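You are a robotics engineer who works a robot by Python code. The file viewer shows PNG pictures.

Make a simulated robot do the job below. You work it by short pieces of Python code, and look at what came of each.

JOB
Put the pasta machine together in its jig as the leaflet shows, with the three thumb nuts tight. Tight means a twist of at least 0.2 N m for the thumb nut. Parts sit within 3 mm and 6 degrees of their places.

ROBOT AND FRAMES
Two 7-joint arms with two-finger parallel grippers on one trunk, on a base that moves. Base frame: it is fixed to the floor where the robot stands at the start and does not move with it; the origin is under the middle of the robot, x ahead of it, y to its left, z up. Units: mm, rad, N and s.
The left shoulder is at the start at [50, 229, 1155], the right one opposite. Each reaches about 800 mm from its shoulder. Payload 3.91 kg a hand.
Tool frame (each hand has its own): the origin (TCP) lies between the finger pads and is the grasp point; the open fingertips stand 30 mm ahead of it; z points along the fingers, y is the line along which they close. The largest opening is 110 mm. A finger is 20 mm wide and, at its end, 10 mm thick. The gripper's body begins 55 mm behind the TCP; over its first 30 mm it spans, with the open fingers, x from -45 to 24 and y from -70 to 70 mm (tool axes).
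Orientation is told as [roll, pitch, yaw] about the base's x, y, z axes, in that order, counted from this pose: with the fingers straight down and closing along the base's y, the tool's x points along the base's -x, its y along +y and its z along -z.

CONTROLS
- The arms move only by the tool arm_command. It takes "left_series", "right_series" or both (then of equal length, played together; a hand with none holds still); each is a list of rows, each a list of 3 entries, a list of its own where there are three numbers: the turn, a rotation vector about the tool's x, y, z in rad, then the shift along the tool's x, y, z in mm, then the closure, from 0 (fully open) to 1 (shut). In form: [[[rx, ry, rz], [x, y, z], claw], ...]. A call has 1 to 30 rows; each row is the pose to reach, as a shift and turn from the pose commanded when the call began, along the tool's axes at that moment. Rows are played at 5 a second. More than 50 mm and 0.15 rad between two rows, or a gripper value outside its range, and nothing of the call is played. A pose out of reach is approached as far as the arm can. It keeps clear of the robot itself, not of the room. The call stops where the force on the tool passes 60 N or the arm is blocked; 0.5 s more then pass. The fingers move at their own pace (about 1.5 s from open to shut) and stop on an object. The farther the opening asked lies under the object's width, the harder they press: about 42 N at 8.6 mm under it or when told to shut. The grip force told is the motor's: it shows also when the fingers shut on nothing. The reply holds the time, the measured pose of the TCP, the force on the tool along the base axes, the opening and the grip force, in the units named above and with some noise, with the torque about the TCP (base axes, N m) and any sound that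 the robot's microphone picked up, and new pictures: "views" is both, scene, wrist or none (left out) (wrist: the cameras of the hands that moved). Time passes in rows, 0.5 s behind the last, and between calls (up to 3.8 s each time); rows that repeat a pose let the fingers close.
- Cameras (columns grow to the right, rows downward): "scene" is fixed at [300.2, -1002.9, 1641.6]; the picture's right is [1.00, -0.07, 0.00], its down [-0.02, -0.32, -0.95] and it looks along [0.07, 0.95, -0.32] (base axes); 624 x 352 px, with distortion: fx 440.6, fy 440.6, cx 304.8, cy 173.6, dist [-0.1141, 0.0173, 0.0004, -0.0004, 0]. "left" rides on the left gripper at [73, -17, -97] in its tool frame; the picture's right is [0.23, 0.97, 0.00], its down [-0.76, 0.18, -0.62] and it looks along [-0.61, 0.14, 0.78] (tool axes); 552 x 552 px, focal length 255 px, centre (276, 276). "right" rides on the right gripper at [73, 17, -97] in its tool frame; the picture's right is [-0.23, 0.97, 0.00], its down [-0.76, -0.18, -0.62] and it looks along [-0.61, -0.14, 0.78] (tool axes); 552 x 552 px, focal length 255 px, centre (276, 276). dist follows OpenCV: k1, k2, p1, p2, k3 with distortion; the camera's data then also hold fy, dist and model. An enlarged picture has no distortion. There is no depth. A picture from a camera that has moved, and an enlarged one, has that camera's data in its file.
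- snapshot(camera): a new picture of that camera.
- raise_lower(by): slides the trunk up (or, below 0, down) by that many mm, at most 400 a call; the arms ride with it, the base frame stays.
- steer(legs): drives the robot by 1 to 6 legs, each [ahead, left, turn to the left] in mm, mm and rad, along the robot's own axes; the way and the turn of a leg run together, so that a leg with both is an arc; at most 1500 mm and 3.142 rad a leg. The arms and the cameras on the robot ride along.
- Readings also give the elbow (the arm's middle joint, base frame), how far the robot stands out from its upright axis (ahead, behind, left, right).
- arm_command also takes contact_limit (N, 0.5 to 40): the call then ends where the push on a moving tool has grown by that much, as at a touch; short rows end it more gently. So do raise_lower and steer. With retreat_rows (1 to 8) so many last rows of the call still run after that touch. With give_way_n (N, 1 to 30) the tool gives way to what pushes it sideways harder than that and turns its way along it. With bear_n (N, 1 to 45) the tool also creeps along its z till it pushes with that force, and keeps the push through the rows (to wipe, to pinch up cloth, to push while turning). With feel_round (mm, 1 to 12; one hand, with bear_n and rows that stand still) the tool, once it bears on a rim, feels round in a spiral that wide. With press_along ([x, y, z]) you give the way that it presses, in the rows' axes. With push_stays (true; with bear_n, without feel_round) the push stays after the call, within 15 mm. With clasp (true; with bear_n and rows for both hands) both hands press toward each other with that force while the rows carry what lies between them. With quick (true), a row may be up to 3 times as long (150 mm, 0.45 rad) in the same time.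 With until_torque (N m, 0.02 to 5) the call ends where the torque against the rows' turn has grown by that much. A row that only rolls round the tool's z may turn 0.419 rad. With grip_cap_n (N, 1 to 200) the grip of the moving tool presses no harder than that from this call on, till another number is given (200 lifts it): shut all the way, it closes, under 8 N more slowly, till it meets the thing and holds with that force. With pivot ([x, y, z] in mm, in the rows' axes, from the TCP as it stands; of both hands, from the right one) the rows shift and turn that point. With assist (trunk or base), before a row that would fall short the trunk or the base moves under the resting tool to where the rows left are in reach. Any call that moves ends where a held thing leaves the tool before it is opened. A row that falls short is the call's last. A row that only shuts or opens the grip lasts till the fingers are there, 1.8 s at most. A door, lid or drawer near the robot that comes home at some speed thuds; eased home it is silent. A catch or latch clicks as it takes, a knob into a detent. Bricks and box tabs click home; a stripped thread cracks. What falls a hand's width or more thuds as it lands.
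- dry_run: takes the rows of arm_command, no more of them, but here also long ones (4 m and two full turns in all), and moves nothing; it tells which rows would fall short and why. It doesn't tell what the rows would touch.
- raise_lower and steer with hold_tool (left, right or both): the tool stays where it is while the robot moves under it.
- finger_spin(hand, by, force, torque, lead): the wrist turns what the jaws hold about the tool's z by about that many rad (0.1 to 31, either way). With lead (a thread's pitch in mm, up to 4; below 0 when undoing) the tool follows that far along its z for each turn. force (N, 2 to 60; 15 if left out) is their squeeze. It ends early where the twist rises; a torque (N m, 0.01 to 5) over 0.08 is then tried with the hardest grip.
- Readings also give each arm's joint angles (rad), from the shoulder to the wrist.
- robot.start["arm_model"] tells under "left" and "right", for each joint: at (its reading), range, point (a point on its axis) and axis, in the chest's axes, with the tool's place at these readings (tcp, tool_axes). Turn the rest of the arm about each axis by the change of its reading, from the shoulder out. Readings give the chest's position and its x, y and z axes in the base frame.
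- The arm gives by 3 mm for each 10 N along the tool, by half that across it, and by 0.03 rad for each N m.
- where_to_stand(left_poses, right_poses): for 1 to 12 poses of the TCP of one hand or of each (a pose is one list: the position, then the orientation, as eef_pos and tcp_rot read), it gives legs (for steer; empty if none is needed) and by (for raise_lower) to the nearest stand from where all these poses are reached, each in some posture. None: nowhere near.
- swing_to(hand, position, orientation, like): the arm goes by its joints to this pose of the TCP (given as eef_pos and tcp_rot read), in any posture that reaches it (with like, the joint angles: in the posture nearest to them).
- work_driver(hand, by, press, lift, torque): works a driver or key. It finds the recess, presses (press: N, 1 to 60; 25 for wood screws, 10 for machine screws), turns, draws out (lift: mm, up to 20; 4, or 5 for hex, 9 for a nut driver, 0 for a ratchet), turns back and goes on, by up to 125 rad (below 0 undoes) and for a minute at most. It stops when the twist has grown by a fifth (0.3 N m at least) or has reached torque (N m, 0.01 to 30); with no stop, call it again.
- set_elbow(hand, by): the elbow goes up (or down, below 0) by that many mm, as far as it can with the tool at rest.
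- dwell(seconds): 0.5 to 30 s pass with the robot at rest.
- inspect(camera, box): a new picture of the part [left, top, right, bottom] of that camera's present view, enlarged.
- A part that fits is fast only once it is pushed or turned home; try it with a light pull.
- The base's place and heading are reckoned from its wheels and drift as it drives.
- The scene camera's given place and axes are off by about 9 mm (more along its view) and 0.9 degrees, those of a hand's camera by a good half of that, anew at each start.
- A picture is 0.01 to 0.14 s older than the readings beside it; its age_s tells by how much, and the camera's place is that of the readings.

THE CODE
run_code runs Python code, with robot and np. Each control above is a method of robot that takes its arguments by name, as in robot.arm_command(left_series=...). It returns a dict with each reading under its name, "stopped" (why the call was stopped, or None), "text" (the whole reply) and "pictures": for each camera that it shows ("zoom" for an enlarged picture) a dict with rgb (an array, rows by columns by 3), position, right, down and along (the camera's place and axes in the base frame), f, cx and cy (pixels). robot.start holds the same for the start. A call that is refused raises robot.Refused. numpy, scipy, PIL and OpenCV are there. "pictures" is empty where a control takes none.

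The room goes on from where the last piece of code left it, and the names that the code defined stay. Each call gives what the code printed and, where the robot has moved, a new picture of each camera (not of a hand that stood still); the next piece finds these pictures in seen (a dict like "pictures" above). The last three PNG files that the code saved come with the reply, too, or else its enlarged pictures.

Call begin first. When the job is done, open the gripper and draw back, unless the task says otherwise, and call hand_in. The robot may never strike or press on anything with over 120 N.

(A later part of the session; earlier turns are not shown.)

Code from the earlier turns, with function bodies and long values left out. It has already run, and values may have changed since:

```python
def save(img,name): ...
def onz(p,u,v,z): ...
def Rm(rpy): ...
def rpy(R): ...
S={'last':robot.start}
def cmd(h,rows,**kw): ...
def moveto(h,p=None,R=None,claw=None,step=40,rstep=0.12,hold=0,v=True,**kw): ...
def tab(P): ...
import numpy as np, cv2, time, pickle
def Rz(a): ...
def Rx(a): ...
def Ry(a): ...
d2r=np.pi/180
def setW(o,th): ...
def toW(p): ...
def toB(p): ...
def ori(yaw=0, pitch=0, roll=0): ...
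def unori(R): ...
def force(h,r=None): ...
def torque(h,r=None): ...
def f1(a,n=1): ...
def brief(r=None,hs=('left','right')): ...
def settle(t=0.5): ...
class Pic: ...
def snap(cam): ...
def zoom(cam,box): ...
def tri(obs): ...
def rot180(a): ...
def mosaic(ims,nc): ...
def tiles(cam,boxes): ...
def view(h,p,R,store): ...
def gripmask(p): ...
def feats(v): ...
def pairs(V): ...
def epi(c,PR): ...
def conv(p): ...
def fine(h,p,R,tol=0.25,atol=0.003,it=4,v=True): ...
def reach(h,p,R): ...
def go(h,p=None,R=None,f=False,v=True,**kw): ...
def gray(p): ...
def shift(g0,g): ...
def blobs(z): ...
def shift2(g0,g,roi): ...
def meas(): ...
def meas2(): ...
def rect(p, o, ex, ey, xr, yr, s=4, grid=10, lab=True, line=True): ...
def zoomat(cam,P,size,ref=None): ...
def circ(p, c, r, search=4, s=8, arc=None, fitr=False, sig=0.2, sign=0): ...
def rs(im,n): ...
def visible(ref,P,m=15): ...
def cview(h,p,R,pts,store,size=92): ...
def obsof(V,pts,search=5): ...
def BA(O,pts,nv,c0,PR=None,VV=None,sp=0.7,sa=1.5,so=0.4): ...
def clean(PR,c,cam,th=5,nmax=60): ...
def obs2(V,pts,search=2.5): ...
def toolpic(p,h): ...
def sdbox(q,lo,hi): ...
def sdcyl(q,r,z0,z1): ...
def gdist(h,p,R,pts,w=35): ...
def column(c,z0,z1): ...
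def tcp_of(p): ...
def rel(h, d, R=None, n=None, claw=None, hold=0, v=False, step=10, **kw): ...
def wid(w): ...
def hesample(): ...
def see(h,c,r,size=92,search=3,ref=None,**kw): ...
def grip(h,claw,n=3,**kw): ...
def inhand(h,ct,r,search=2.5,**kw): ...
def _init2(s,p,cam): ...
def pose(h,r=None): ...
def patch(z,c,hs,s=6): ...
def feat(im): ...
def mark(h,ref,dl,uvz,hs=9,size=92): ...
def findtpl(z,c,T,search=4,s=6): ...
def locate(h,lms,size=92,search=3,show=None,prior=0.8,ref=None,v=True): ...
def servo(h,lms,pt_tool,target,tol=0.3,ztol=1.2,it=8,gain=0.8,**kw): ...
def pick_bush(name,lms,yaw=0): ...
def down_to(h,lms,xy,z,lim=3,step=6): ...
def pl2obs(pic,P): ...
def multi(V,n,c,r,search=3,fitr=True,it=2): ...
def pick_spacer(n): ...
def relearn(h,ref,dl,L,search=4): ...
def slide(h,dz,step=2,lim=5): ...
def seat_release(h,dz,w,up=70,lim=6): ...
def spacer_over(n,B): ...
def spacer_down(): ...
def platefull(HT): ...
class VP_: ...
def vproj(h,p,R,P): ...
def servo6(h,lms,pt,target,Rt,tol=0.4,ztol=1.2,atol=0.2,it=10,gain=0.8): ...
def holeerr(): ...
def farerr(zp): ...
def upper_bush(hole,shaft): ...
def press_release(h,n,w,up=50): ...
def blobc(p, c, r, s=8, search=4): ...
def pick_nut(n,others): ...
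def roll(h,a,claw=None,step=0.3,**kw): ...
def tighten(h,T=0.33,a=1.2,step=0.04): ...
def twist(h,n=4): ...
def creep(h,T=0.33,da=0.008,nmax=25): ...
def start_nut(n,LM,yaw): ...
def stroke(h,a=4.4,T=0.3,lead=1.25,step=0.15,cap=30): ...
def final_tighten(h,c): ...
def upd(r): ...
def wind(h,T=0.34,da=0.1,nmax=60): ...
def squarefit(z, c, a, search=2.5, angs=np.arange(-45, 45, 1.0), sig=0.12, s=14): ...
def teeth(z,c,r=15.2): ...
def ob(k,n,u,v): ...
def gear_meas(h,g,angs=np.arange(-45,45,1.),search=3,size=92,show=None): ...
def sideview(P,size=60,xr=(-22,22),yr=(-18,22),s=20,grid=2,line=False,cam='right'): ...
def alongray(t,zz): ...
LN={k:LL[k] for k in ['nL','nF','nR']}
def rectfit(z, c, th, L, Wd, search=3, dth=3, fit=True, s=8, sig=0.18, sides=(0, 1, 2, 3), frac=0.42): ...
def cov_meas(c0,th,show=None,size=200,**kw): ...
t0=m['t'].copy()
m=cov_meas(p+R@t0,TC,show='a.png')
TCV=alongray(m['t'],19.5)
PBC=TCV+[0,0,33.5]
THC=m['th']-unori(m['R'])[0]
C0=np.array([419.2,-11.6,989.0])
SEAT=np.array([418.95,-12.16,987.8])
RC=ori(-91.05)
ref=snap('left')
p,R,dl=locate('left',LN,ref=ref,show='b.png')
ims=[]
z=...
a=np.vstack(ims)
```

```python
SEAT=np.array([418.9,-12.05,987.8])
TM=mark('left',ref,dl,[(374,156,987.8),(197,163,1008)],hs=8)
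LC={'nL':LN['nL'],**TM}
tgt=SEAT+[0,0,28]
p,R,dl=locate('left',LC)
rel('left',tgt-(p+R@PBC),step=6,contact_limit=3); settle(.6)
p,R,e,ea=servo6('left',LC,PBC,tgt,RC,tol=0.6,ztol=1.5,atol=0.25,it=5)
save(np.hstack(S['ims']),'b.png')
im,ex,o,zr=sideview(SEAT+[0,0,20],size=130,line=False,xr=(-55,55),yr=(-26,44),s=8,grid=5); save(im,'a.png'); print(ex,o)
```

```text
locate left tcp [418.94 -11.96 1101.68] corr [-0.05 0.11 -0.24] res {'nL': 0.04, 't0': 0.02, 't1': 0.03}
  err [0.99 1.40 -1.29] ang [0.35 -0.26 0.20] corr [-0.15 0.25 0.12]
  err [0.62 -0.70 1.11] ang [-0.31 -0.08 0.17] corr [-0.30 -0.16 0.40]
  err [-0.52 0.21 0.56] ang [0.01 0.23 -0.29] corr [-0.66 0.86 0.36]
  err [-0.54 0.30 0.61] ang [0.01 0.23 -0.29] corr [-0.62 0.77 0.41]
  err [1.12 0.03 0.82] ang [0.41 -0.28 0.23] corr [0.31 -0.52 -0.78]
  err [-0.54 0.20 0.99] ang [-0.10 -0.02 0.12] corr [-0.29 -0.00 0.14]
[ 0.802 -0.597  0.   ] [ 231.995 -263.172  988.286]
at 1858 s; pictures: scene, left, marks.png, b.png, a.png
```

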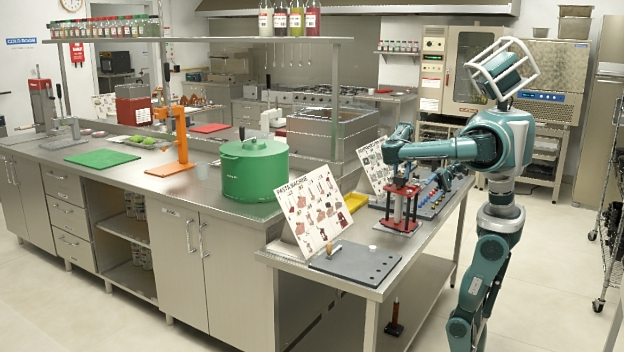

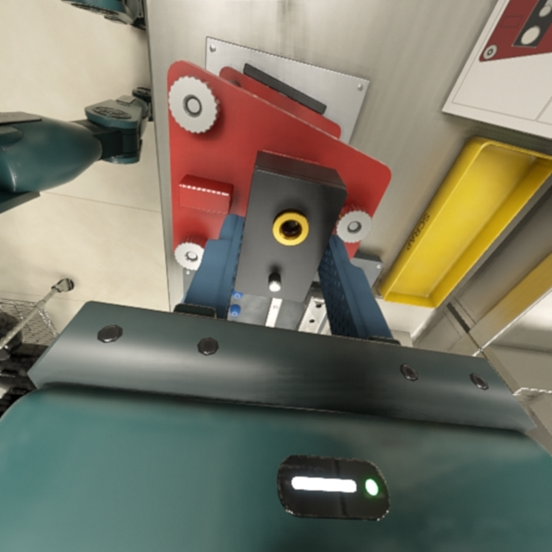

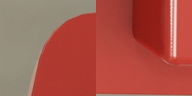

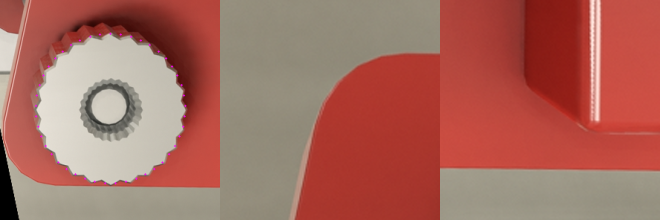

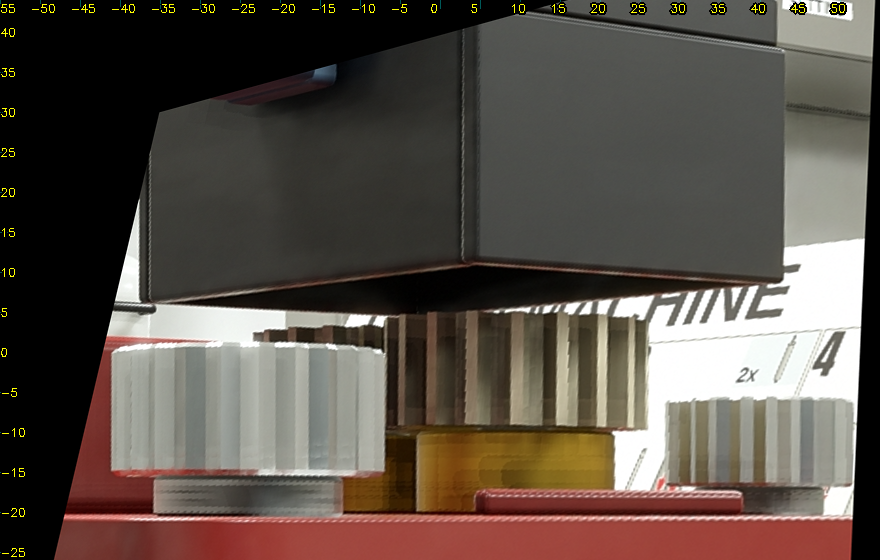

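```python
tgt=SEAT+[0,0,6]
p,R,dl=locate('left',LC)
r=rel('left',tgt-(p+R@PBC),step=3,contact_limit=3,v=True); settle(.6)
p,R,e,ea=servo6('left',LC,PBC,tgt,RC,tol=0.35,ztol=1.2,atol=0.25,it=8)
save(np.hstack(S['ims']),'b.png')
def lat(P,P0,ex,o):
    n=np.array([-ex[1],ex[0],0]); t=((P0-o)@n)/((P-o)@n); Q=o+(P-o)*t; return (Q-P0)@ex,(Q-P0)[2]
def covside():
    P0=SEAT+[0,-35,0]
    im,ex,o,zr=sideview(P0,size=70,line=False,xr=(-25,25),yr=(-4,14),s=22,grid=1); save(im,'a.png')
    Q=Rz(-0.85*d2r) if np.allclose(Rz(np.pi)[0,0],-1) else Rz(-0.85)
    for nm,d in [('rib near',[-19.4,-33,1]),('rib far',[19.4,-34.2,1]),('cov near',[-23,-38,6]),('cov far',[23,-38,6])]: print(nm,np.round(lat(SEAT+Q@np.array(d),P0,ex,o),2))
covside()
```

```text
locate left tcp [419.69 -12.78 1067.81] corr [-0.29 -0.00 0.14] res {'nL': 0.13, 't0': 0.14, 't1': 0.16}
left p [418.5 -11.4 1046.3] ypr [-91.1 -0.1 0.1] F [-0.9 -0.2 -1.2] T [-0.04 -0.01 -0.02] w 45.3 gf 28.3 el [354 283 1219] q [1.35 0.23 -1.46 1.67 1.36 -1.65 -0.17]
  stopped: None | t 1859.7 chest [0.8 1.6 1281.8] 
  err [0.96 -1.14 -0.31] ang [-0.15 0.06 0.17] corr [-0.14 0.77 -0.13]
  err [-0.38 -0.80 -1.07] ang [-0.18 0.18 0.21] corr [-0.75 0.51 0.55]
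  err [-0.24 0.51 0.32] ang [-0.16 0.09 -0.32] corr [-0.40 0.50 -0.24]
  err [-0.86 1.35 -0.77] ang [-0.19 0.13 -0.35] corr [-0.43 -0.43 0.07]
  err [0.83 -0.26 0.59] ang [0.29 -0.38 0.30] corr [0.68 0.55 0.44]
  err [-0.05 -0.25 -0.07] ang [-0.14 -0.04 0.20] corr [-0.35 0.19 -0.14]
rib near [-17.22   1.02]
rib far [13.36  0.98]
cov near [-17.13   6.36]
cov far [18.37  5.78]
at 1868 s; pictures: scene, left, b.png, a.png
```

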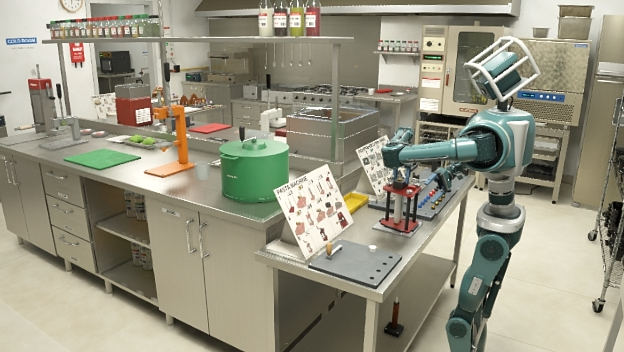

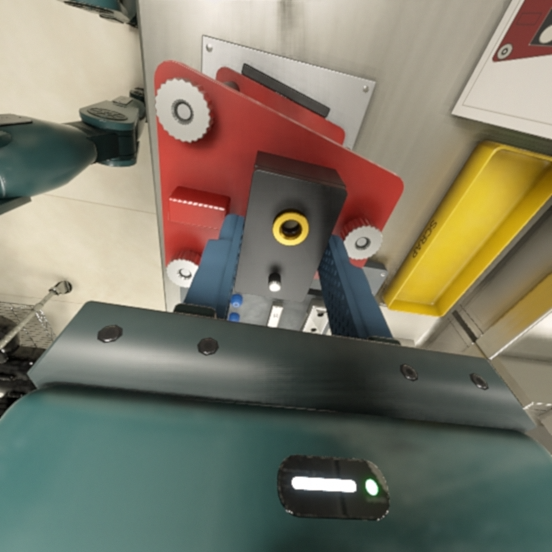

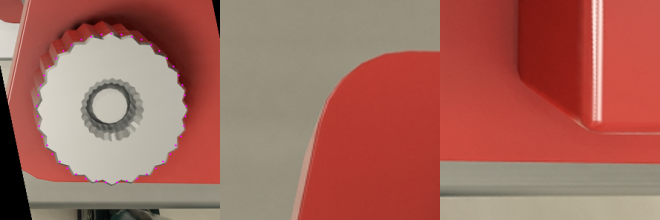

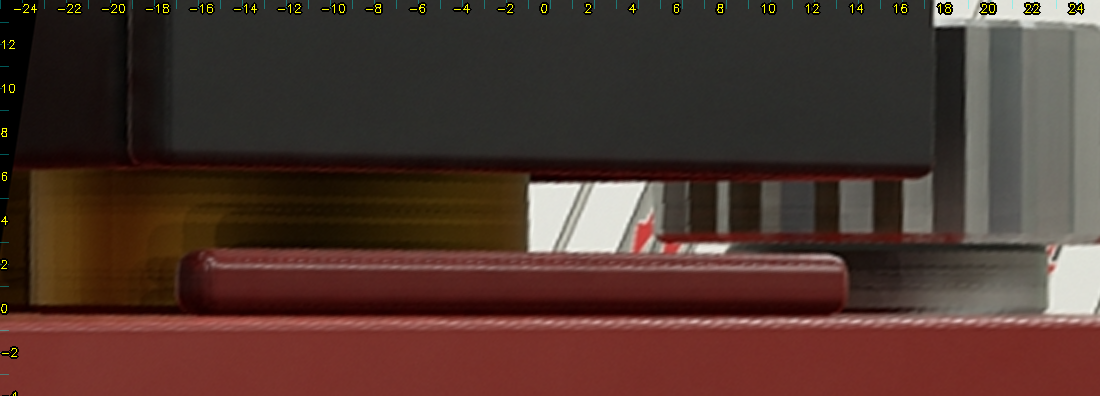

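```python
r=rel('left',[0.15,-0.45,-7.5],n=8,contact_limit=4,v=True); settle(.6)
p,R,dl=locate('left',LC); print(f1(p+R@PBC-SEAT,2),force('left'),torque('left'))
covside()
```

```text
EXTRA {'heard': 'snap'}
left p [420.3 -13.7 1039.2] ypr [-91.1 0.1 0.0] F [1.3 -1.6 -0.1] T [-0.12 0.03 0.03] w 45.3 gf 27.9 el [349 281 1214] q [1.34 0.23 -1.47 1.66 1.35 -1.64 -0.18]
  stopped: stopped in row 8 (left hand): the force on the tool changed by as much as was asked; the commanded pose now lies on the row's line, as far along as the tool got | t 1870.0 chest [1.0 1.5 1281.8] {'heard': 'snap', 'stopped in row 8 (left hand)': "the force on the tool changed by as much as was asked; the commanded pose now lies on the row's line, as far along as the tool got"}
locate left tcp [419.07 -13.56 1040.19] corr [-0.88 0.61 0.17] res {'nL': 0.1, 't0': 0.03, 't1': 0.11}
[-0.10 -1.09 -0.61] [ 1.602 -0.701  0.18 ] [-0.132  0.034  0.03 ]
rib near [-17.22   1.03]
rib far [13.36  0.97]
cov near [-17.14   6.36]
cov far [18.37  5.77]
at 1871 s; pictures: scene, left, a.png
```

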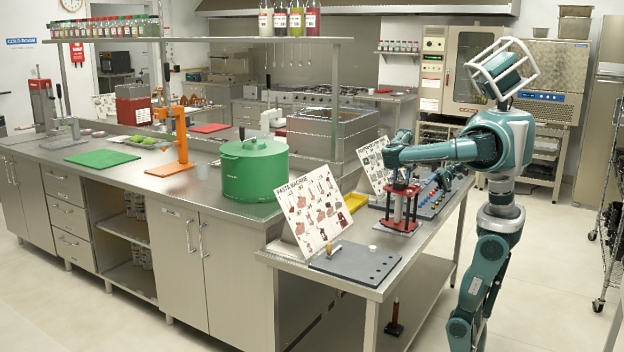

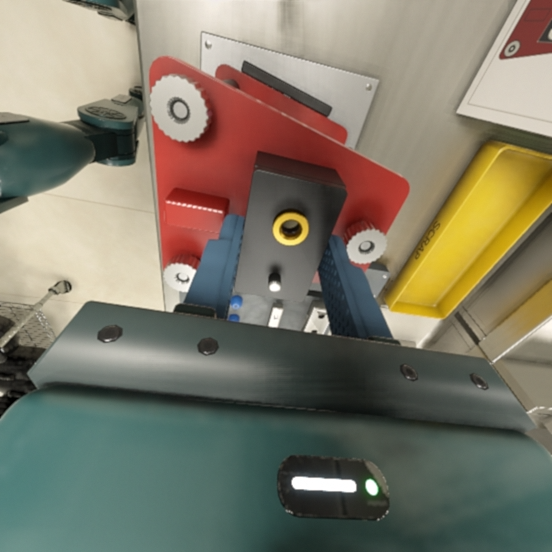

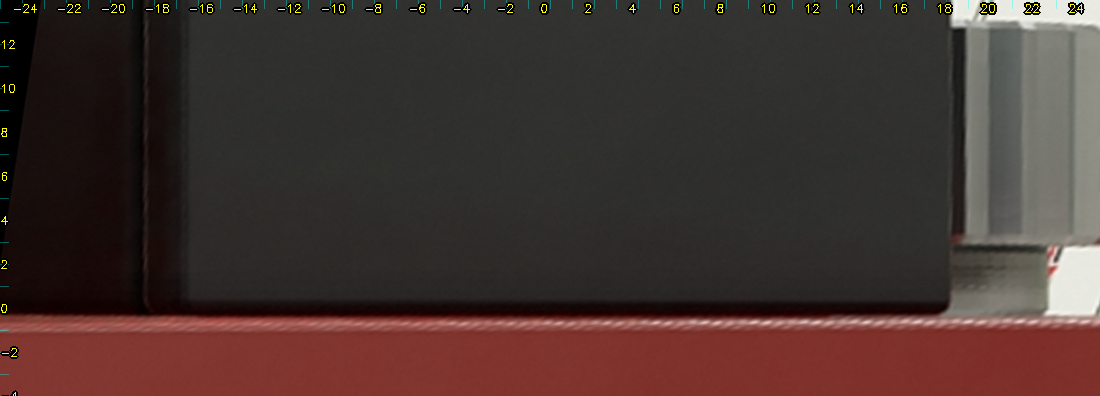

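```python
r=cmd('left',[[[0,0,0],[0,0,0],1.0]]*6,bear_n=10); brief(r,['left'])
for k in range(4):
    r=rel('left',[0,0,1.2],n=2,hold=2); F=force('left'); print(f1(pose('left')[0]),f1(F))
    if F[2]<-3: break
covside()
r=rel('left',[0,0,-1.2],n=2,hold=2,v=True)
grip('left',wid(53),n=4)
r=rel('left',[0,0,50],step=5,contact_limit=5,v=True)
```

```text
left p [420.3 -13.6 1039.2] ypr [-91.1 0.1 0.0] F [1.8 -0.9 9.0] T [-0.05 0.14 0.06] w 45.3 gf 27.6 el [351 279 1211] q [1.34 0.23 -1.47 1.66 1.35 -1.64 -0.18]
  stopped: None | t 1872.1 chest [0.5 1.4 1281.8] 
[420.2 -13.7 1039.2] [3.5 -0.3 6.3]
[420.2 -13.7 1039.2] [3.8 -0.8 4.3]
[420.3 -13.7 1039.2] [1.0 0.6 2.5]
[420.2 -13.7 1039.2] [3.3 -1.5 -2.2]
rib near [-17.23   1.03]
rib far [13.37  0.97]
cov near [-17.15   6.37]
cov far [18.38  5.77]
left p [420.3 -13.6 1039.2] ypr [-91.1 0.1 0.0] F [2.2 -2.3 0.3] T [-0.11 0.00 0.00] w 45.3 gf 27.4 el [352 281 1214] q [1.34 0.23 -1.46 1.66 1.35 -1.64 -0.18]
  stopped: None | t 1876.6 chest [1.0 1.2 1281.8] 
left p [418.4 -12.4 1040.6] ypr [-91.1 0.1 0.0] F [0.5 -0.4 -0.0] T [-0.01 0.03 0.00] w 53.4 gf 0.0 el [350 281 1211] q [1.34 0.23 -1.47 1.66 1.35 -1.64 -0.18]
  stopped: None | t 1877.8 chest [0.9 1.5 1281.8] 
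left p [419.1 -12.5 1089.8] ypr [-91.1 0.1 0.0] F [-0.4 0.5 1.3] T [0.03 -0.00 -0.02] w 53.4 gf 0.0 el [357 279 1236] q [1.41 0.22 -1.40 1.68 1.43 -1.72 -0.16]
  stopped: None | t 1880.5 chest [0.8 1.3 1281.8]
at 1881 s; pictures: scene, left, a.png
```

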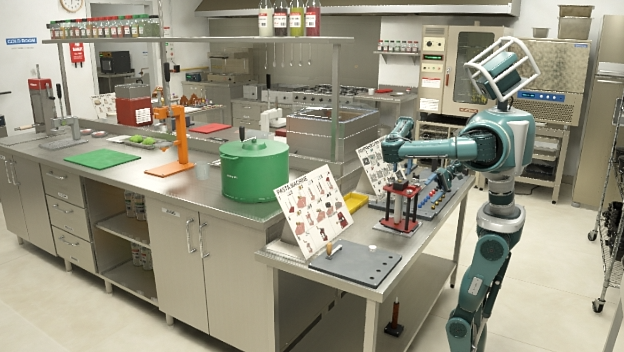

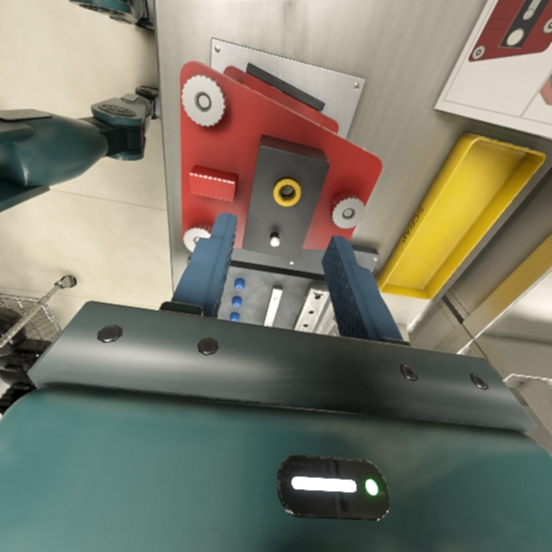

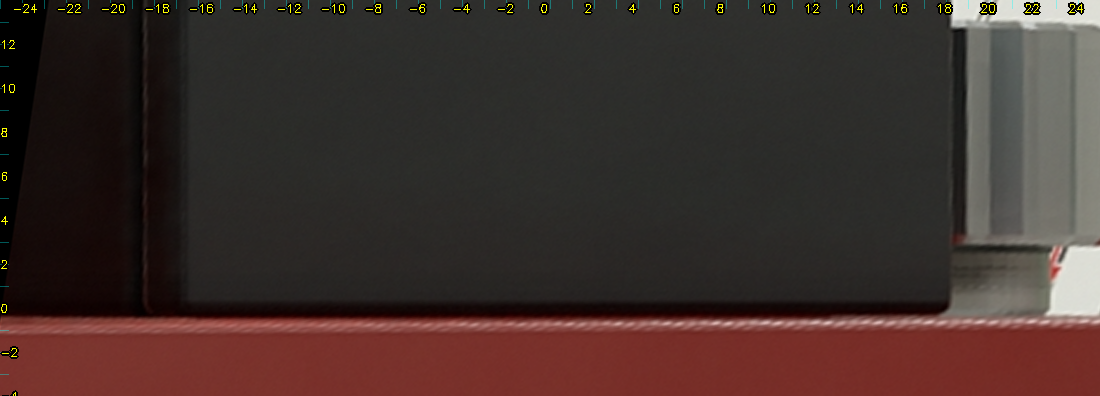

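```python
LN2={k:LN[k] for k in ['nL','nF']}
OB={'cov':[],'bush':[],'pin':[]}; ims=[]
G0={'cov':np.array([418.9,-12.1,1021.3]),'bush':np.array([419.1,3,1026.5]),'pin':np.array([418.6,-33,1029])}
rays={k:[] for k in G0}
for pos,Rv in [([419,-12,1095],ori(-91)),([419,-80,1105],ori(-91)),([419,20,1085],ori(-91))]:
    go('left',pos,Rv,claw=0.0,v=False); settle(1.2)
    ref=snap('left'); p,R,dl=locate('left',LN,ref=ref)
    o=ref.ext()[0]+dl
    z=zoomat('left',G0['cov']-dl,200,ref); c,t,L,Wd,ov=rectfit(z,G0['cov']-dl,89.2,75.6,45.8,search=2,dth=2); print('cov',f1(c+dl,2),round(t,2),round(L,2),round(Wd,2)); rays['cov'].append((o,c+dl)); row=[rs(ov,330)]
    for n,r_ in [('bush',9.05),('pin',3.85)]:
        m=see('left',G0[n]-dl,r_,size=70,search=2,ref=ref,fitr=True); print(n,f1(m['c']+dl,2),round(m['r'],2)); rays[n].append((o,m['c']+dl)); row.append(rs(m['ov'],330))
    ims.append(np.hstack(row))
def meet(rr):
    A=np.zeros((3,3));b=np.zeros(3)
    for o,c in rr:
        d=(c-o)/np.linalg.norm(c-o); M=np.eye(3)-np.outer(d,d); A+=M;b+=M@o
    return np.linalg.solve(A,b)
for n in rays: print(n,f1(meet(rays[n]),2))
save(np.vstack(ims),'a.png')
```

```text
locate left tcp [419.01 -11.98 1094.52] corr [-0.55 1.01 -0.04] res {'nL': 0.12, 'nF': 0.07, 'nR': 0.09}
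cov [418.90 -12.60 1021.30] 89.1 75.5 45.2
bush [419.06 2.40 1026.50] 8.85
pin [418.36 -33.44 1029.00] 3.75
locate left tcp [419.49 -78.63 1105.52] corr [0.36 0.46 -0.31] res {'nF': 0.1, 'nR': 0.09}
cov [418.77 -12.16 1021.30] 88.9 75.7 45.3
bush [419.02 2.84 1026.50] 9.0
pin [418.36 -33.20 1029.00] 3.95
locate left tcp [418.52 16.16 1084.62] corr [0.28 -0.86 0.46] res {'nL': 0.05, 'nF': 0.1, 'nR': 0.09}
cov [418.78 -12.85 1021.30] 88.8 75.9 45.5
bush [419.14 2.12 1026.50] 8.85
pin [418.28 -33.76 1029.00] 3.8
cov [418.68 -12.11 1022.46]
bush [418.93 2.80 1027.68]
pin [418.24 -33.05 1029.81]
at 1887 s; pictures: scene, left, a.png
```

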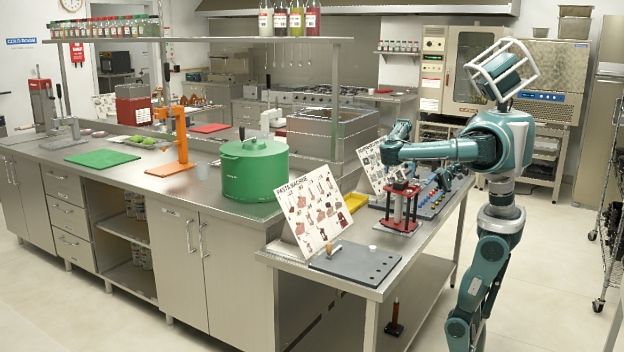

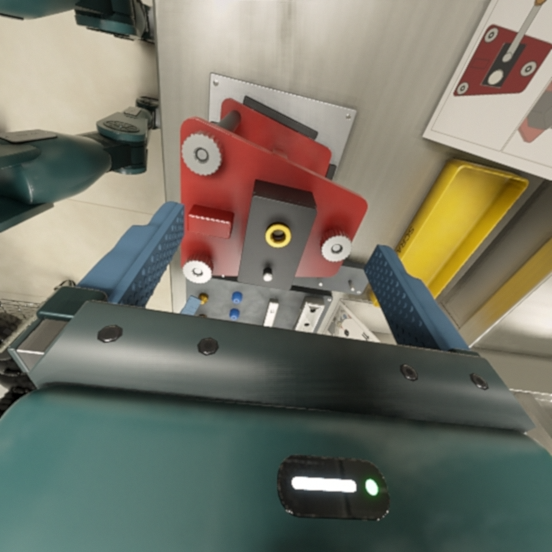

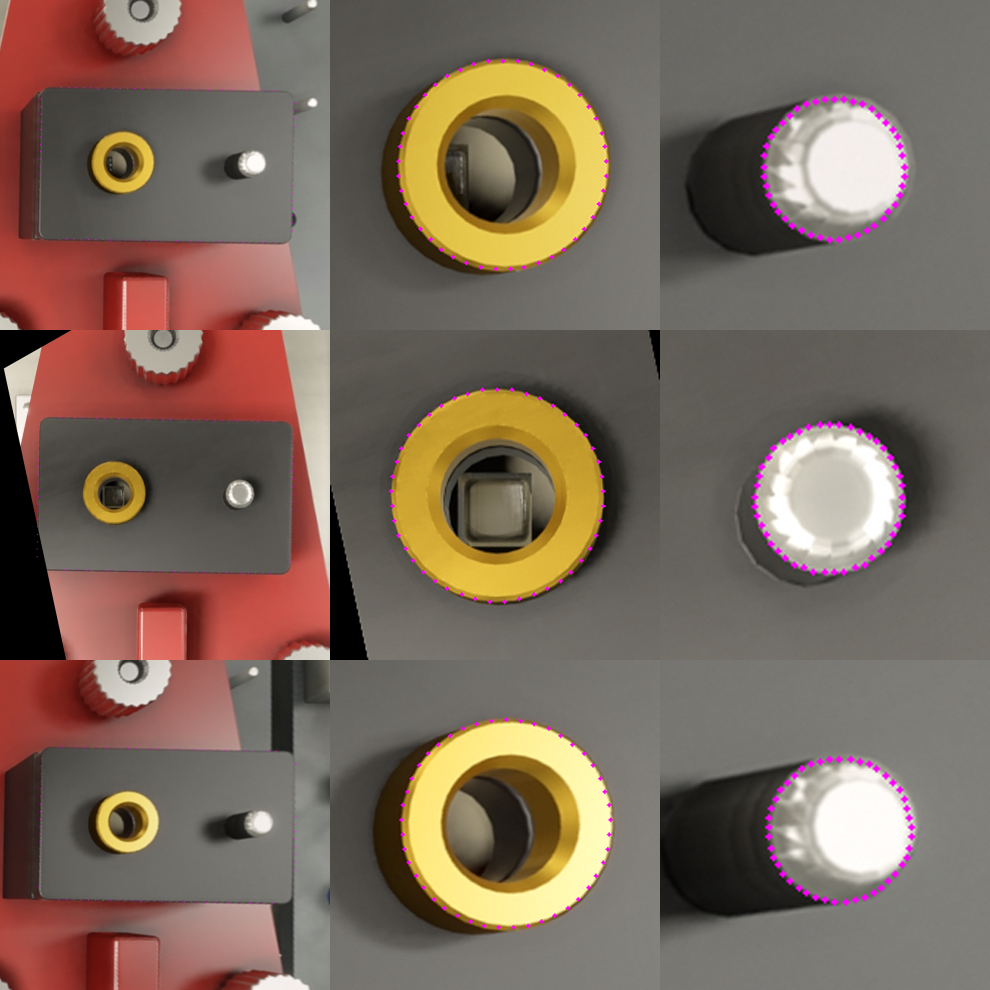

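```python
PIN=np.array([418.24,-33.05,1029.8]); BUSH=np.array([418.93,2.8,1027.6])
go('left',[420,100,1125],ori(-90),v=False)
go('left',[415,290,1080],ori(-90),v=False)
KN=np.array([411,295,833.]); rk=[]; ims=[]
for pos,Rv in [([411,235,935],ori(-90)),([411,340,915],ori(-90,12)),([411,295,900],ori(-90))]:
    go('left',pos,Rv,claw=wid(50),v=False); settle(1.2)
    ref=snap('left'); m=see('left',KN,14.2,size=92,search=3,ref=ref,fitr=True); print(f1(m['c'],2),round(m['r'],2)); rk.append((ref.ext()[0],m['c']))
    ims.append(np.vstack([rs(m['z'].rgb,450),rs(m['ov'],450)]))
print(meet(rk)); save(np.hstack(ims),'a.png')
```

```text
[408.32 294.16 833.00] 14.05
[408.00 294.84 833.00] 14.1
[408.68 295.08 833.00] 14.05
[408.441 294.252 831.983]
at 1897 s; pictures: scene, left, a.png
```

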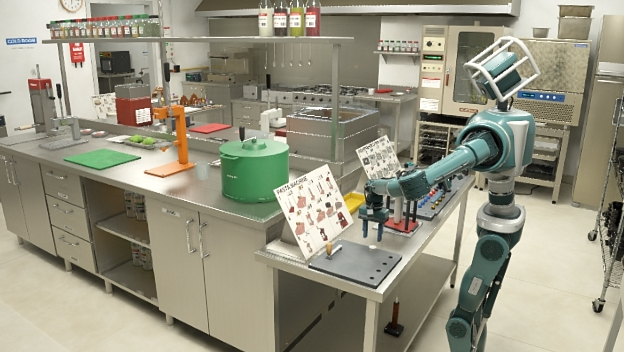

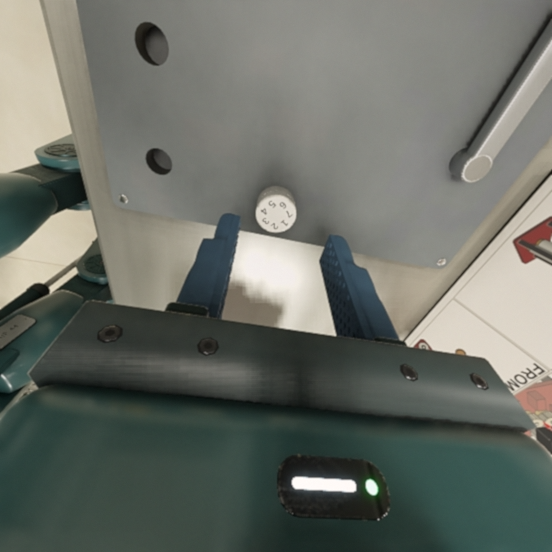

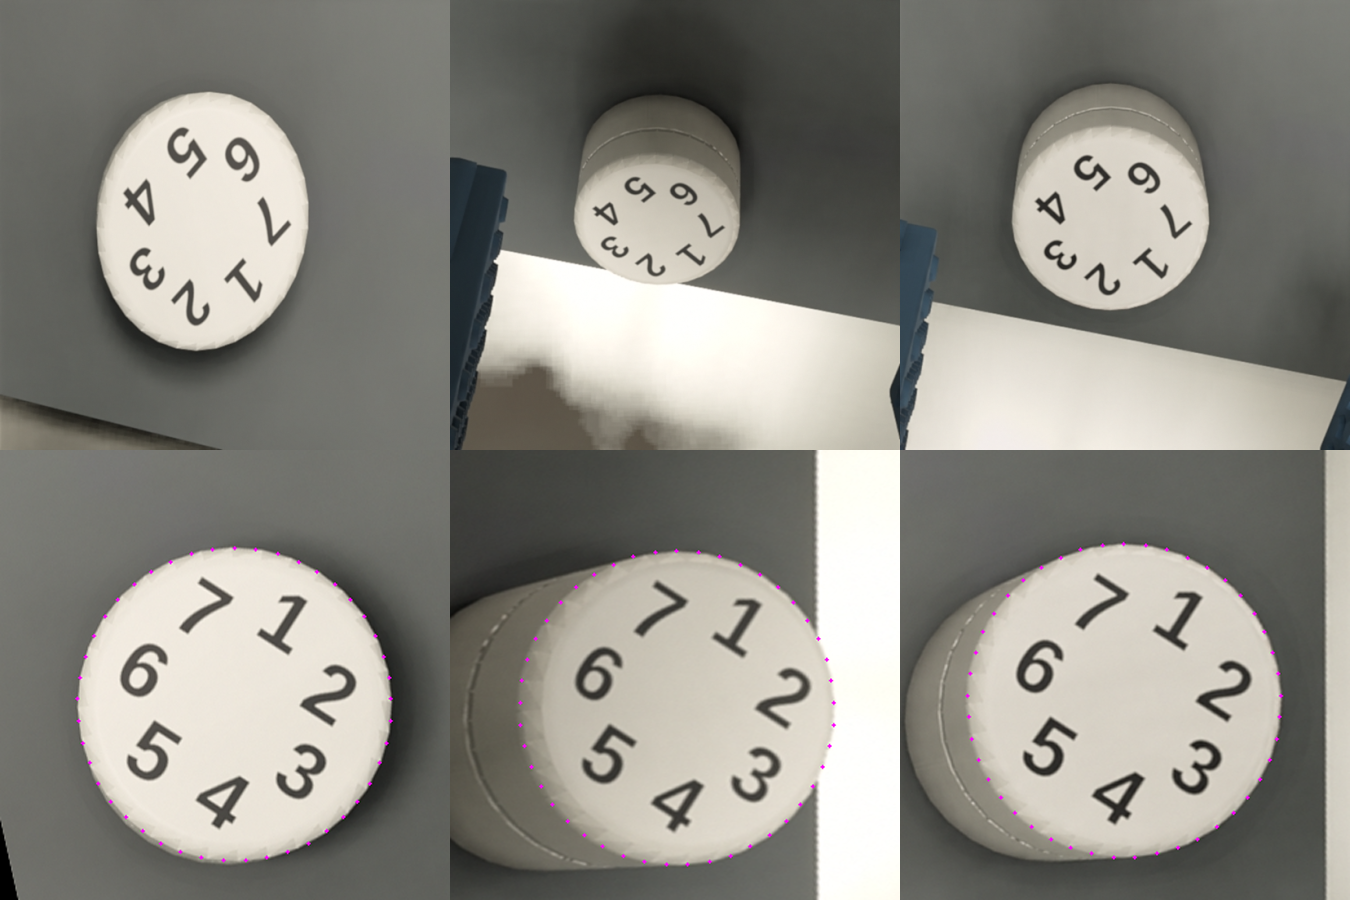

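```python
KN=np.array([408.4,294.5,832.2])
go('left',[408.4,294.5,885],ori(-123),claw=wid(46),v=False); settle(.8)
m=see('left',KN,14.05); print(f1(m['c'],2),f1(m['d'],2))
rel('left',[m['d'][0],m['d'][1],868-m['p'][2]],step=6); settle(.6)
m=see('left',m['c'],14.05); print(f1(m['c'],2),f1(m['d'],2))
rel('left',[m['d'][0]*.8,m['d'][1]*.8,849.5-m['p'][2]],step=4,contact_limit=4,v=True); settle(.6)
m=see('left',m['c'],14.05); print(f1(m['c'],2),f1(m['d'],2))
save(np.hstack([m['z'].rgb,rs(m['ov'],552)]),'a.png')
```

```text
[408.36 295.10 832.20] [0.86 2.47 -53.43]
[408.60 295.38 832.20] [0.73 0.29 -35.00]
left p [409.4 297.3 849.4] ypr [-122.8 -0.1 -0.2] F [0.2 0.2 0.0] T [-0.01 0.01 0.01] w 45.9 gf 0.1 el [206 479 1176] q [0.95 0.98 -1.54 1.69 1.15 -1.15 -1.34]
  stopped: None | t 1901.7 chest [1.5 1.3 1280.9] 
[408.80 293.42 832.20] [0.07 -1.57 -18.59]
at 1902 s; pictures: scene, left, a.png
```

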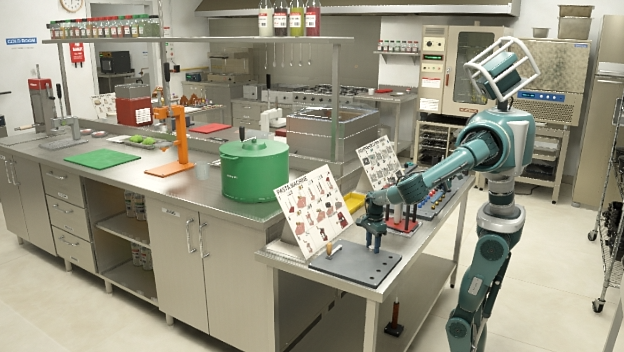

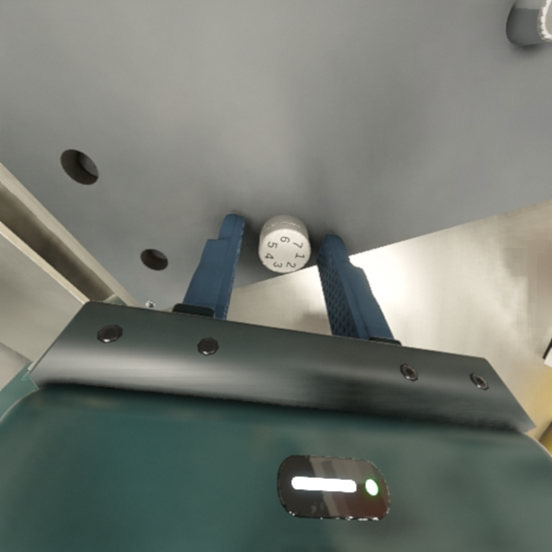

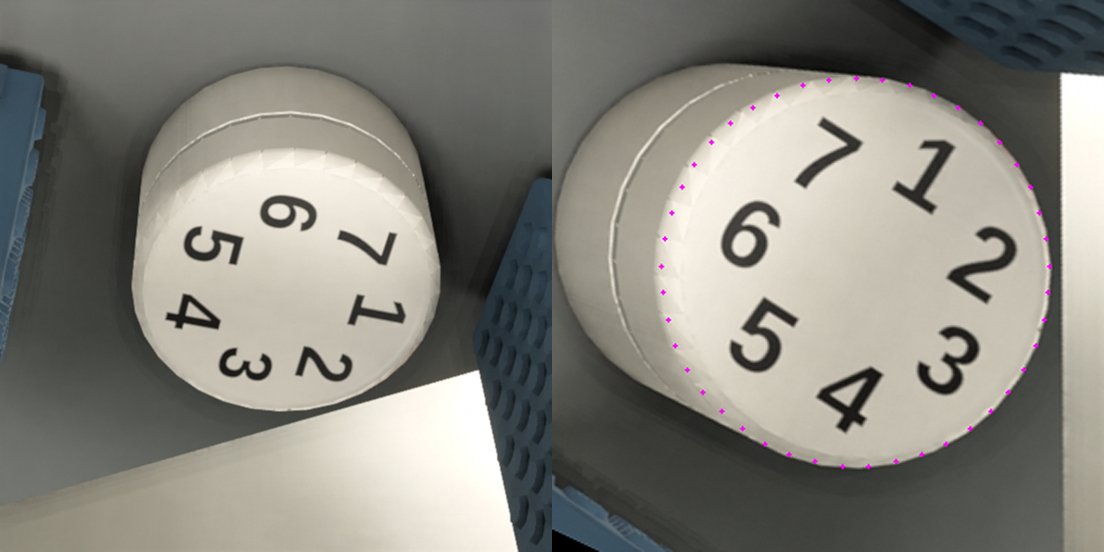

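```python
rel('left',[0,-1.0,-0.8],n=3,hold=1); settle(.4)
grip('left',1.0,n=8,grip_cap_n=30)
m=see('left',m['c'],14.05); t0=m['R'].T@m['d']; print(f1(t0,2))
rel('left',[0,0,60],step=8,v=True); settle(.5)
m=inhand('left',t0,14.05); TK=m['t'].copy()
go('left',[415,280,1110],ori(-105),v=False)
go('left',[420,100,1135],ori(-91),v=False)
go('left',[418.5,-33,1115],ori(-91)); settle(1.0)
ref=snap('left'); LK={'bush':(BUSH,8.9,{}),'nL':LN['nL'],'nF':LN['nF']}
p,R,dl=locate('left',LK,ref=ref,show='b.png')
mp=see('left',PIN-dl,3.85,size=70,search=2,ref=ref); print(f1(mp['c']+dl,2))
m=inhand('left',TK,14.05)
save(np.hstack([mp['z'].rgb,rs(m['ov'],552)]),'a.png')
```

```text
Traceback (most recent call last):
  File "code157", line 1, in <module>
    rel('left',[0,-1.0,-0.8],n=3,hold=1); settle(.4)
                                          ~~~~~~^^^^
Refused: 0.4 is not a number from 0.5 to 30
at 1903 s; pictures: scene
```

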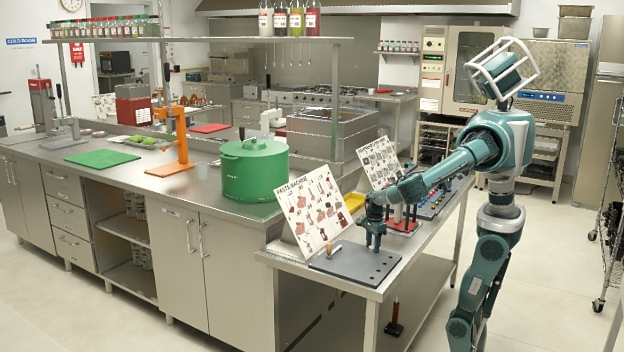

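```python
settle(.5)
grip('left',1.0,n=8,grip_cap_n=30)
m=see('left',m['c'],14.05); t0=m['R'].T@m['d']; print(f1(t0,2))
rel('left',[0,0,60],step=8,v=True); settle(.5)
m=inhand('left',t0,14.05); TK=m['t'].copy()
go('left',[415,280,1110],ori(-105),v=False)
go('left',[420,100,1135],ori(-91),v=False)
go('left',[418.5,-33,1115],ori(-91)); settle(1.0)
ref=snap('left'); LK={'bush':(BUSH,8.9,{}),'nL':LN['nL'],'nF':LN['nF']}
p,R,dl=locate('left',LK,ref=ref,show='b.png')
mp=see('left',PIN-dl,3.85,size=70,search=2,ref=ref); print(f1(mp['c']+dl,2))
m=inhand('left',TK,14.05)
save(np.hstack([mp['z'].rgb,rs(m['ov'],552)]),'a.png')
```

```text
left p [408.3 296.3 849.1] ypr [-122.8 -0.1 -0.2] F [-0.1 0.0 0.1] T [0.02 0.01 0.00] w 27.1 gf 27.0 el [207 474 1173] q [0.95 0.98 -1.54 1.69 1.14 -1.15 -1.34]
  stopped: None | t 1906.3 chest [1.6 1.3 1280.9] 
[0.53 -0.35 17.02]
left p [408.9 295.6 909.2] ypr [-122.8 -0.1 -0.2] F [-0.1 -0.3 -0.2] T [-0.02 0.01 0.03] w 27.1 gf 26.8 el [202 491 1200] q [1.06 1.05 -1.52 1.83 1.21 -1.26 -1.32]
  stopped: None | t 1908.3 chest [1.6 1.3 1281.3] 
in hand [0.87 -0.45 17.02] 0.75
left p [420.1 -35.5 1117.7] ypr [-91.0 0.1 0.1] F [-0.2 -0.1 -0.5] T [0.01 -0.02 -0.01] w 27.1 gf 26.9 el [361 258 1260] q [1.48 0.15 -1.39 1.61 1.49 -1.74 -0.15]
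  stopped: None | t 1913.3 chest [2.9 1.6 1283.5] 
locate left tcp [419.99 -34.65 1117.40] corr [0.78 -0.25 -0.79] res {'bush': 0.03, 'nL': 0.08, 'nF': 0.1}
[418.16 -32.85 1029.80]
in hand [0.58 -0.30 17.02] 0.91
at 1914 s; pictures: scene, left, b.png, a.png
```

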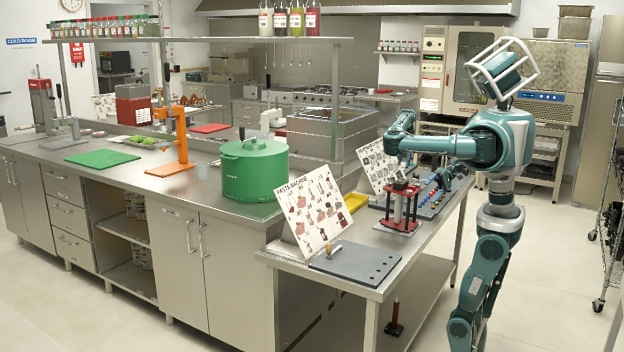

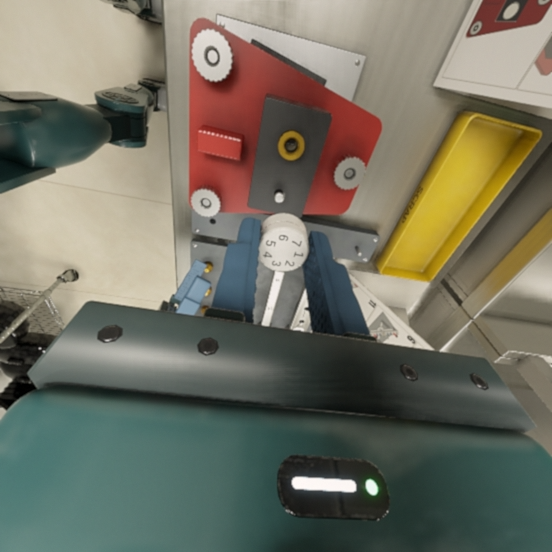

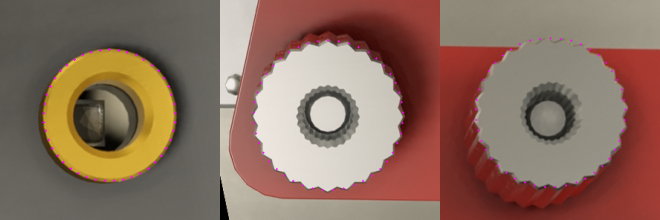

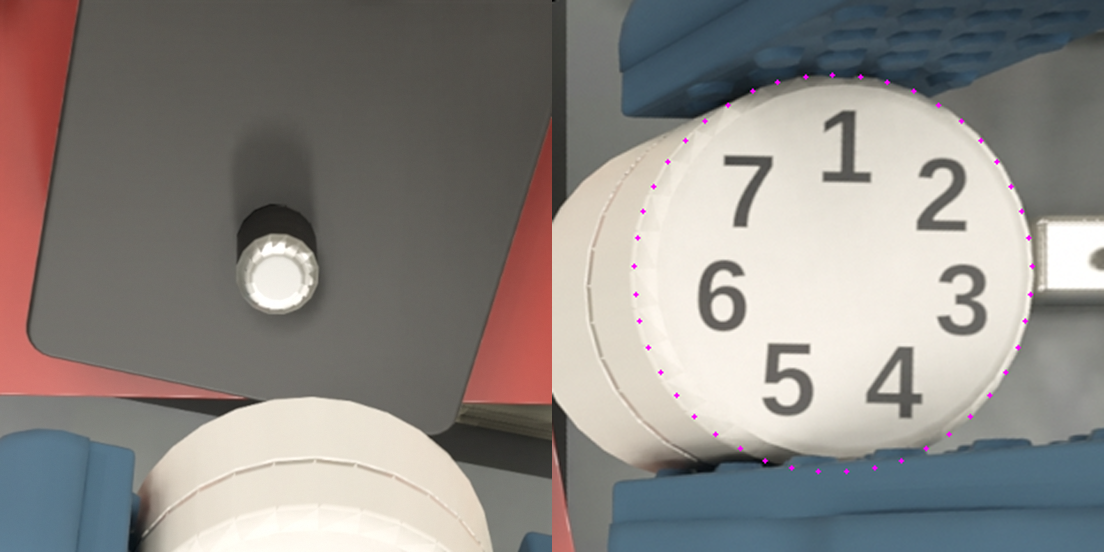

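```python
PBK=np.array([0.56,-0.33,33.4]); tgt=np.array([418.22,-33.0,1041])
p,R,dl=locate('left',LK)
rel('left',tgt-(p+R@PBK),step=6,contact_limit=3); settle(.6)
tgt[2]=1034
p,R,e=servo('left',LK,PBK,tgt,tol=0.4,ztol=1.0,it=8)
save(np.hstack(S['ims']),'b.png')
im,ex,o,zr=sideview(np.r_[tgt[:2],1031],size=70,line=True,xr=(-24,20),yr=(-12,22)); save(im,'a.png'); print(ex,f1(unori(R),2))
```

```text
locate left tcp [419.99 -34.65 1117.40] corr [0.78 -0.25 -0.79] res {'bush': 0.03, 'nL': 0.08, 'nF': 0.1}
  err [1.82 -0.13 -5.21] corr [-0.66 1.10 -1.50]
  err [0.08 -0.03 -0.60] corr [0.26 0.02 -0.86]
[ 0.777 -0.629  0.   ] [-91.20 0.07 -0.11]
at 1919 s; pictures: scene, left, b.png, a.png
```

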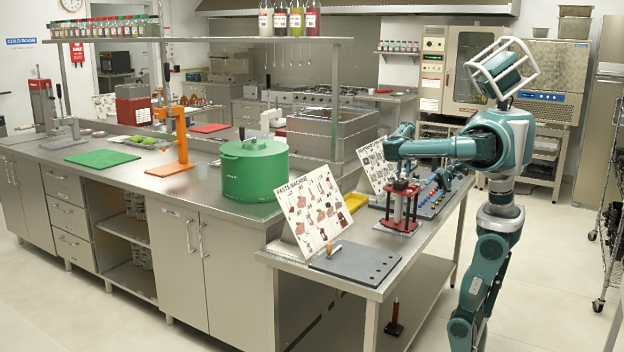

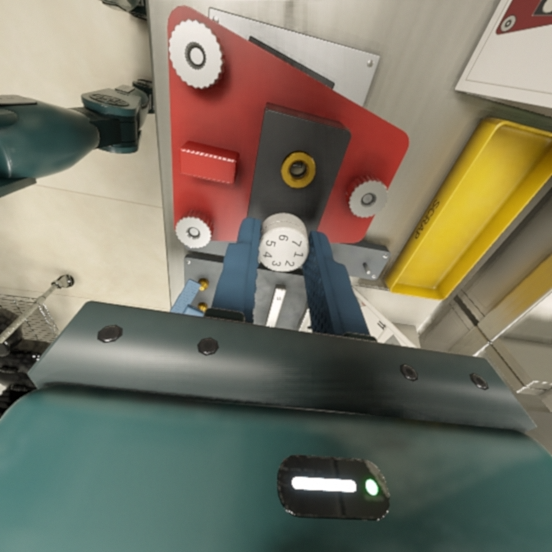

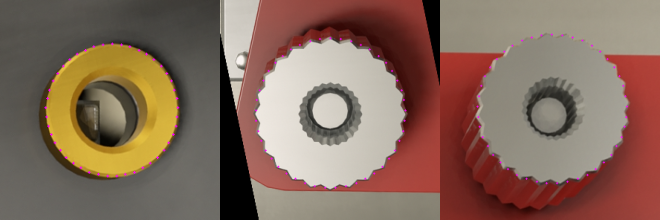

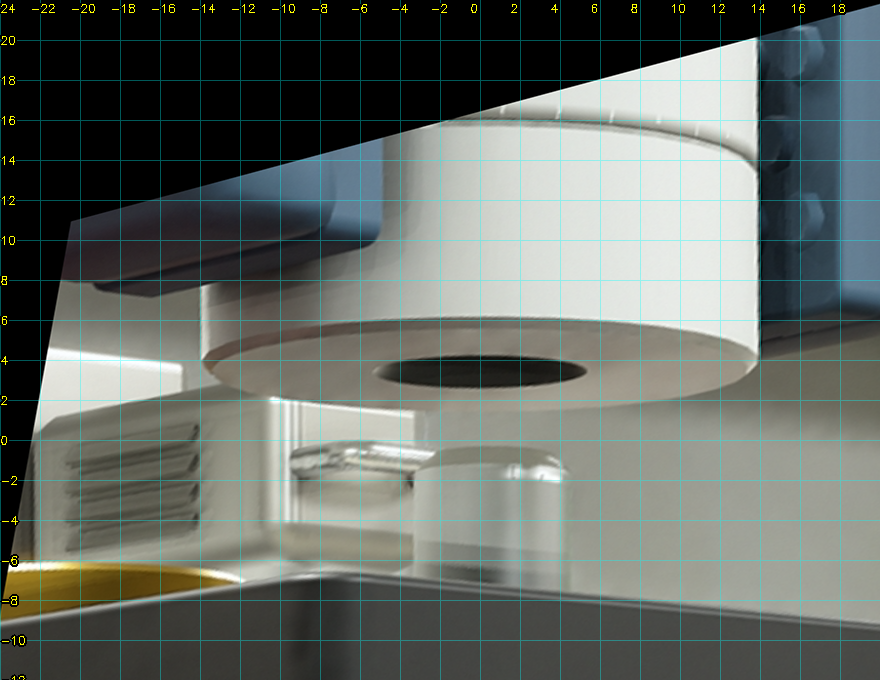

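```python
r=rel('left',[0.2,-0.5,-14],n=12,contact_limit=5,v=True); settle(.6)
p,R,dl=locate('left',LK); print(f1(p+R@PBK,2),force('left'),torque('left'))
im,ex,o,zr=sideview(np.r_[tgt[:2],1031],size=70,line=False,xr=(-24,20),yr=(-14,16),s=16); save(im,'a.png')
```

```text
left p [418.8 -34.1 1062.5] ypr [-91.2 0.1 -0.1] F [-0.3 -0.1 0.1] T [-0.03 0.02 0.03] w 27.1 gf 27.1 el [355 261 1232] q [1.40 0.16 -1.47 1.61 1.40 -1.65 -0.15]
  stopped: stopped in row 9 (left hand): the force on the tool changed by as much as was asked; the commanded pose now lies on the row's line, as far along as the tool got | t 1920.8 chest [1.8 1.3 1284.8] {'stopped in row 9 (left hand)': "the force on the tool changed by as much as was asked; the commanded pose now lies on the row's line, as far along as the tool got"}
locate left tcp [417.28 -32.99 1063.64] corr [-0.21 1.20 -0.74] res {'bush': 0.03, 'nL': 0.05, 'nF': 0.11}
[416.94 -32.51 1030.24] [ 0.059  0.101 -0.26 ] [ 0.054 -0.034  0.   ]
at 1921 s; pictures: scene, left, a.png
```

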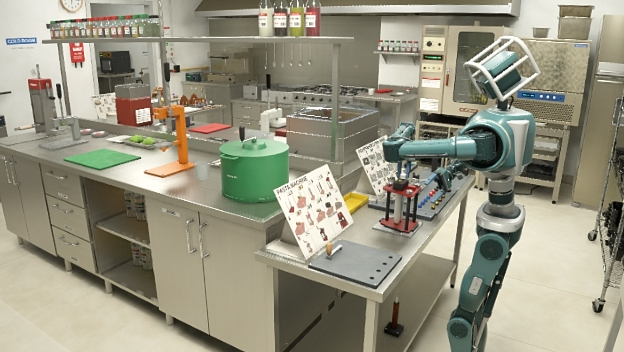

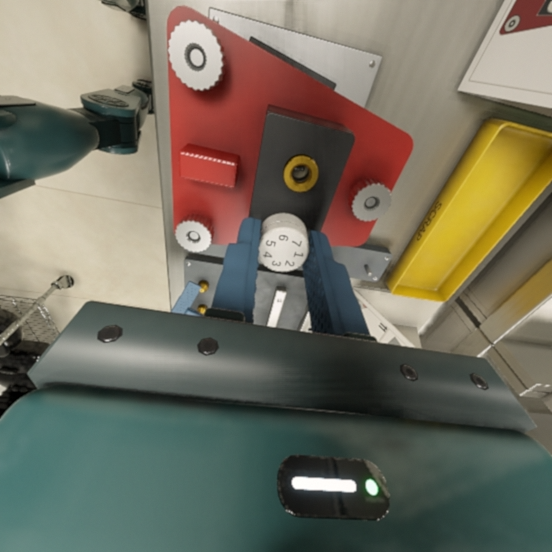

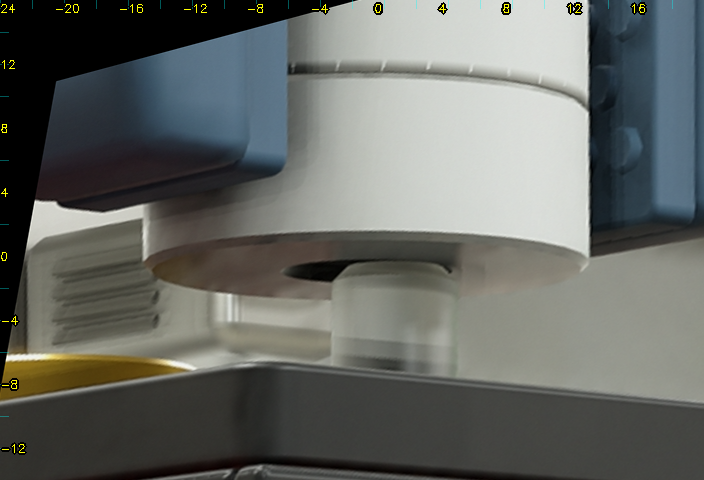

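```python
tgt=np.array([418.5,-33.4,1032.2])
p,R,e=servo('left',LK,PBK,tgt,tol=0.4,ztol=0.9,it=8)
r=rel('left',[0,0,-4],n=4,contact_limit=4,v=True); settle(.6)
p,R,dl=locate('left',LK); print(f1(p+R@PBK,2),force('left'),torque('left'))
im,ex,o,zr=sideview(np.r_[418.22,-33.0,1031],size=70,line=False,xr=(-24,20),yr=(-14,16),s=16); save(im,'a.png')
```

```text
err [1.56 -0.89 1.96] corr [-0.21 1.20 -0.74]
  err [-0.94 0.55 1.52] corr [0.52 -0.06 -0.42]
  err [-0.53 -0.34 0.51] corr [0.59 1.08 -0.40]
  err [0.35 0.23 0.59] corr [1.12 0.56 -0.77]
  err [-0.54 -0.34 0.61] corr [0.11 -0.20 -0.60]
  err [0.29 0.27 -0.19] corr [0.78 0.32 -0.38]
left p [418.3 -34.2 1063.2] ypr [-91.2 0.1 -0.1] F [0.1 -0.1 0.4] T [-0.01 -0.02 0.01] w 27.1 gf 26.7 el [356 259 1230] q [1.40 0.16 -1.47 1.61 1.40 -1.65 -0.16]
  stopped: None | t 1930.3 chest [2.0 1.2 1284.9] 
locate left tcp [418.47 -34.08 1062.49] corr [0.50 -0.03 -0.84] res {'bush': 0.05, 'nL': 0.05, 'nF': 0.07}
[418.13 -33.58 1029.09] [ 0.076 -0.093 -0.26 ] [0.   0.   0.02]
at 1931 s; pictures: scene, a.png
```

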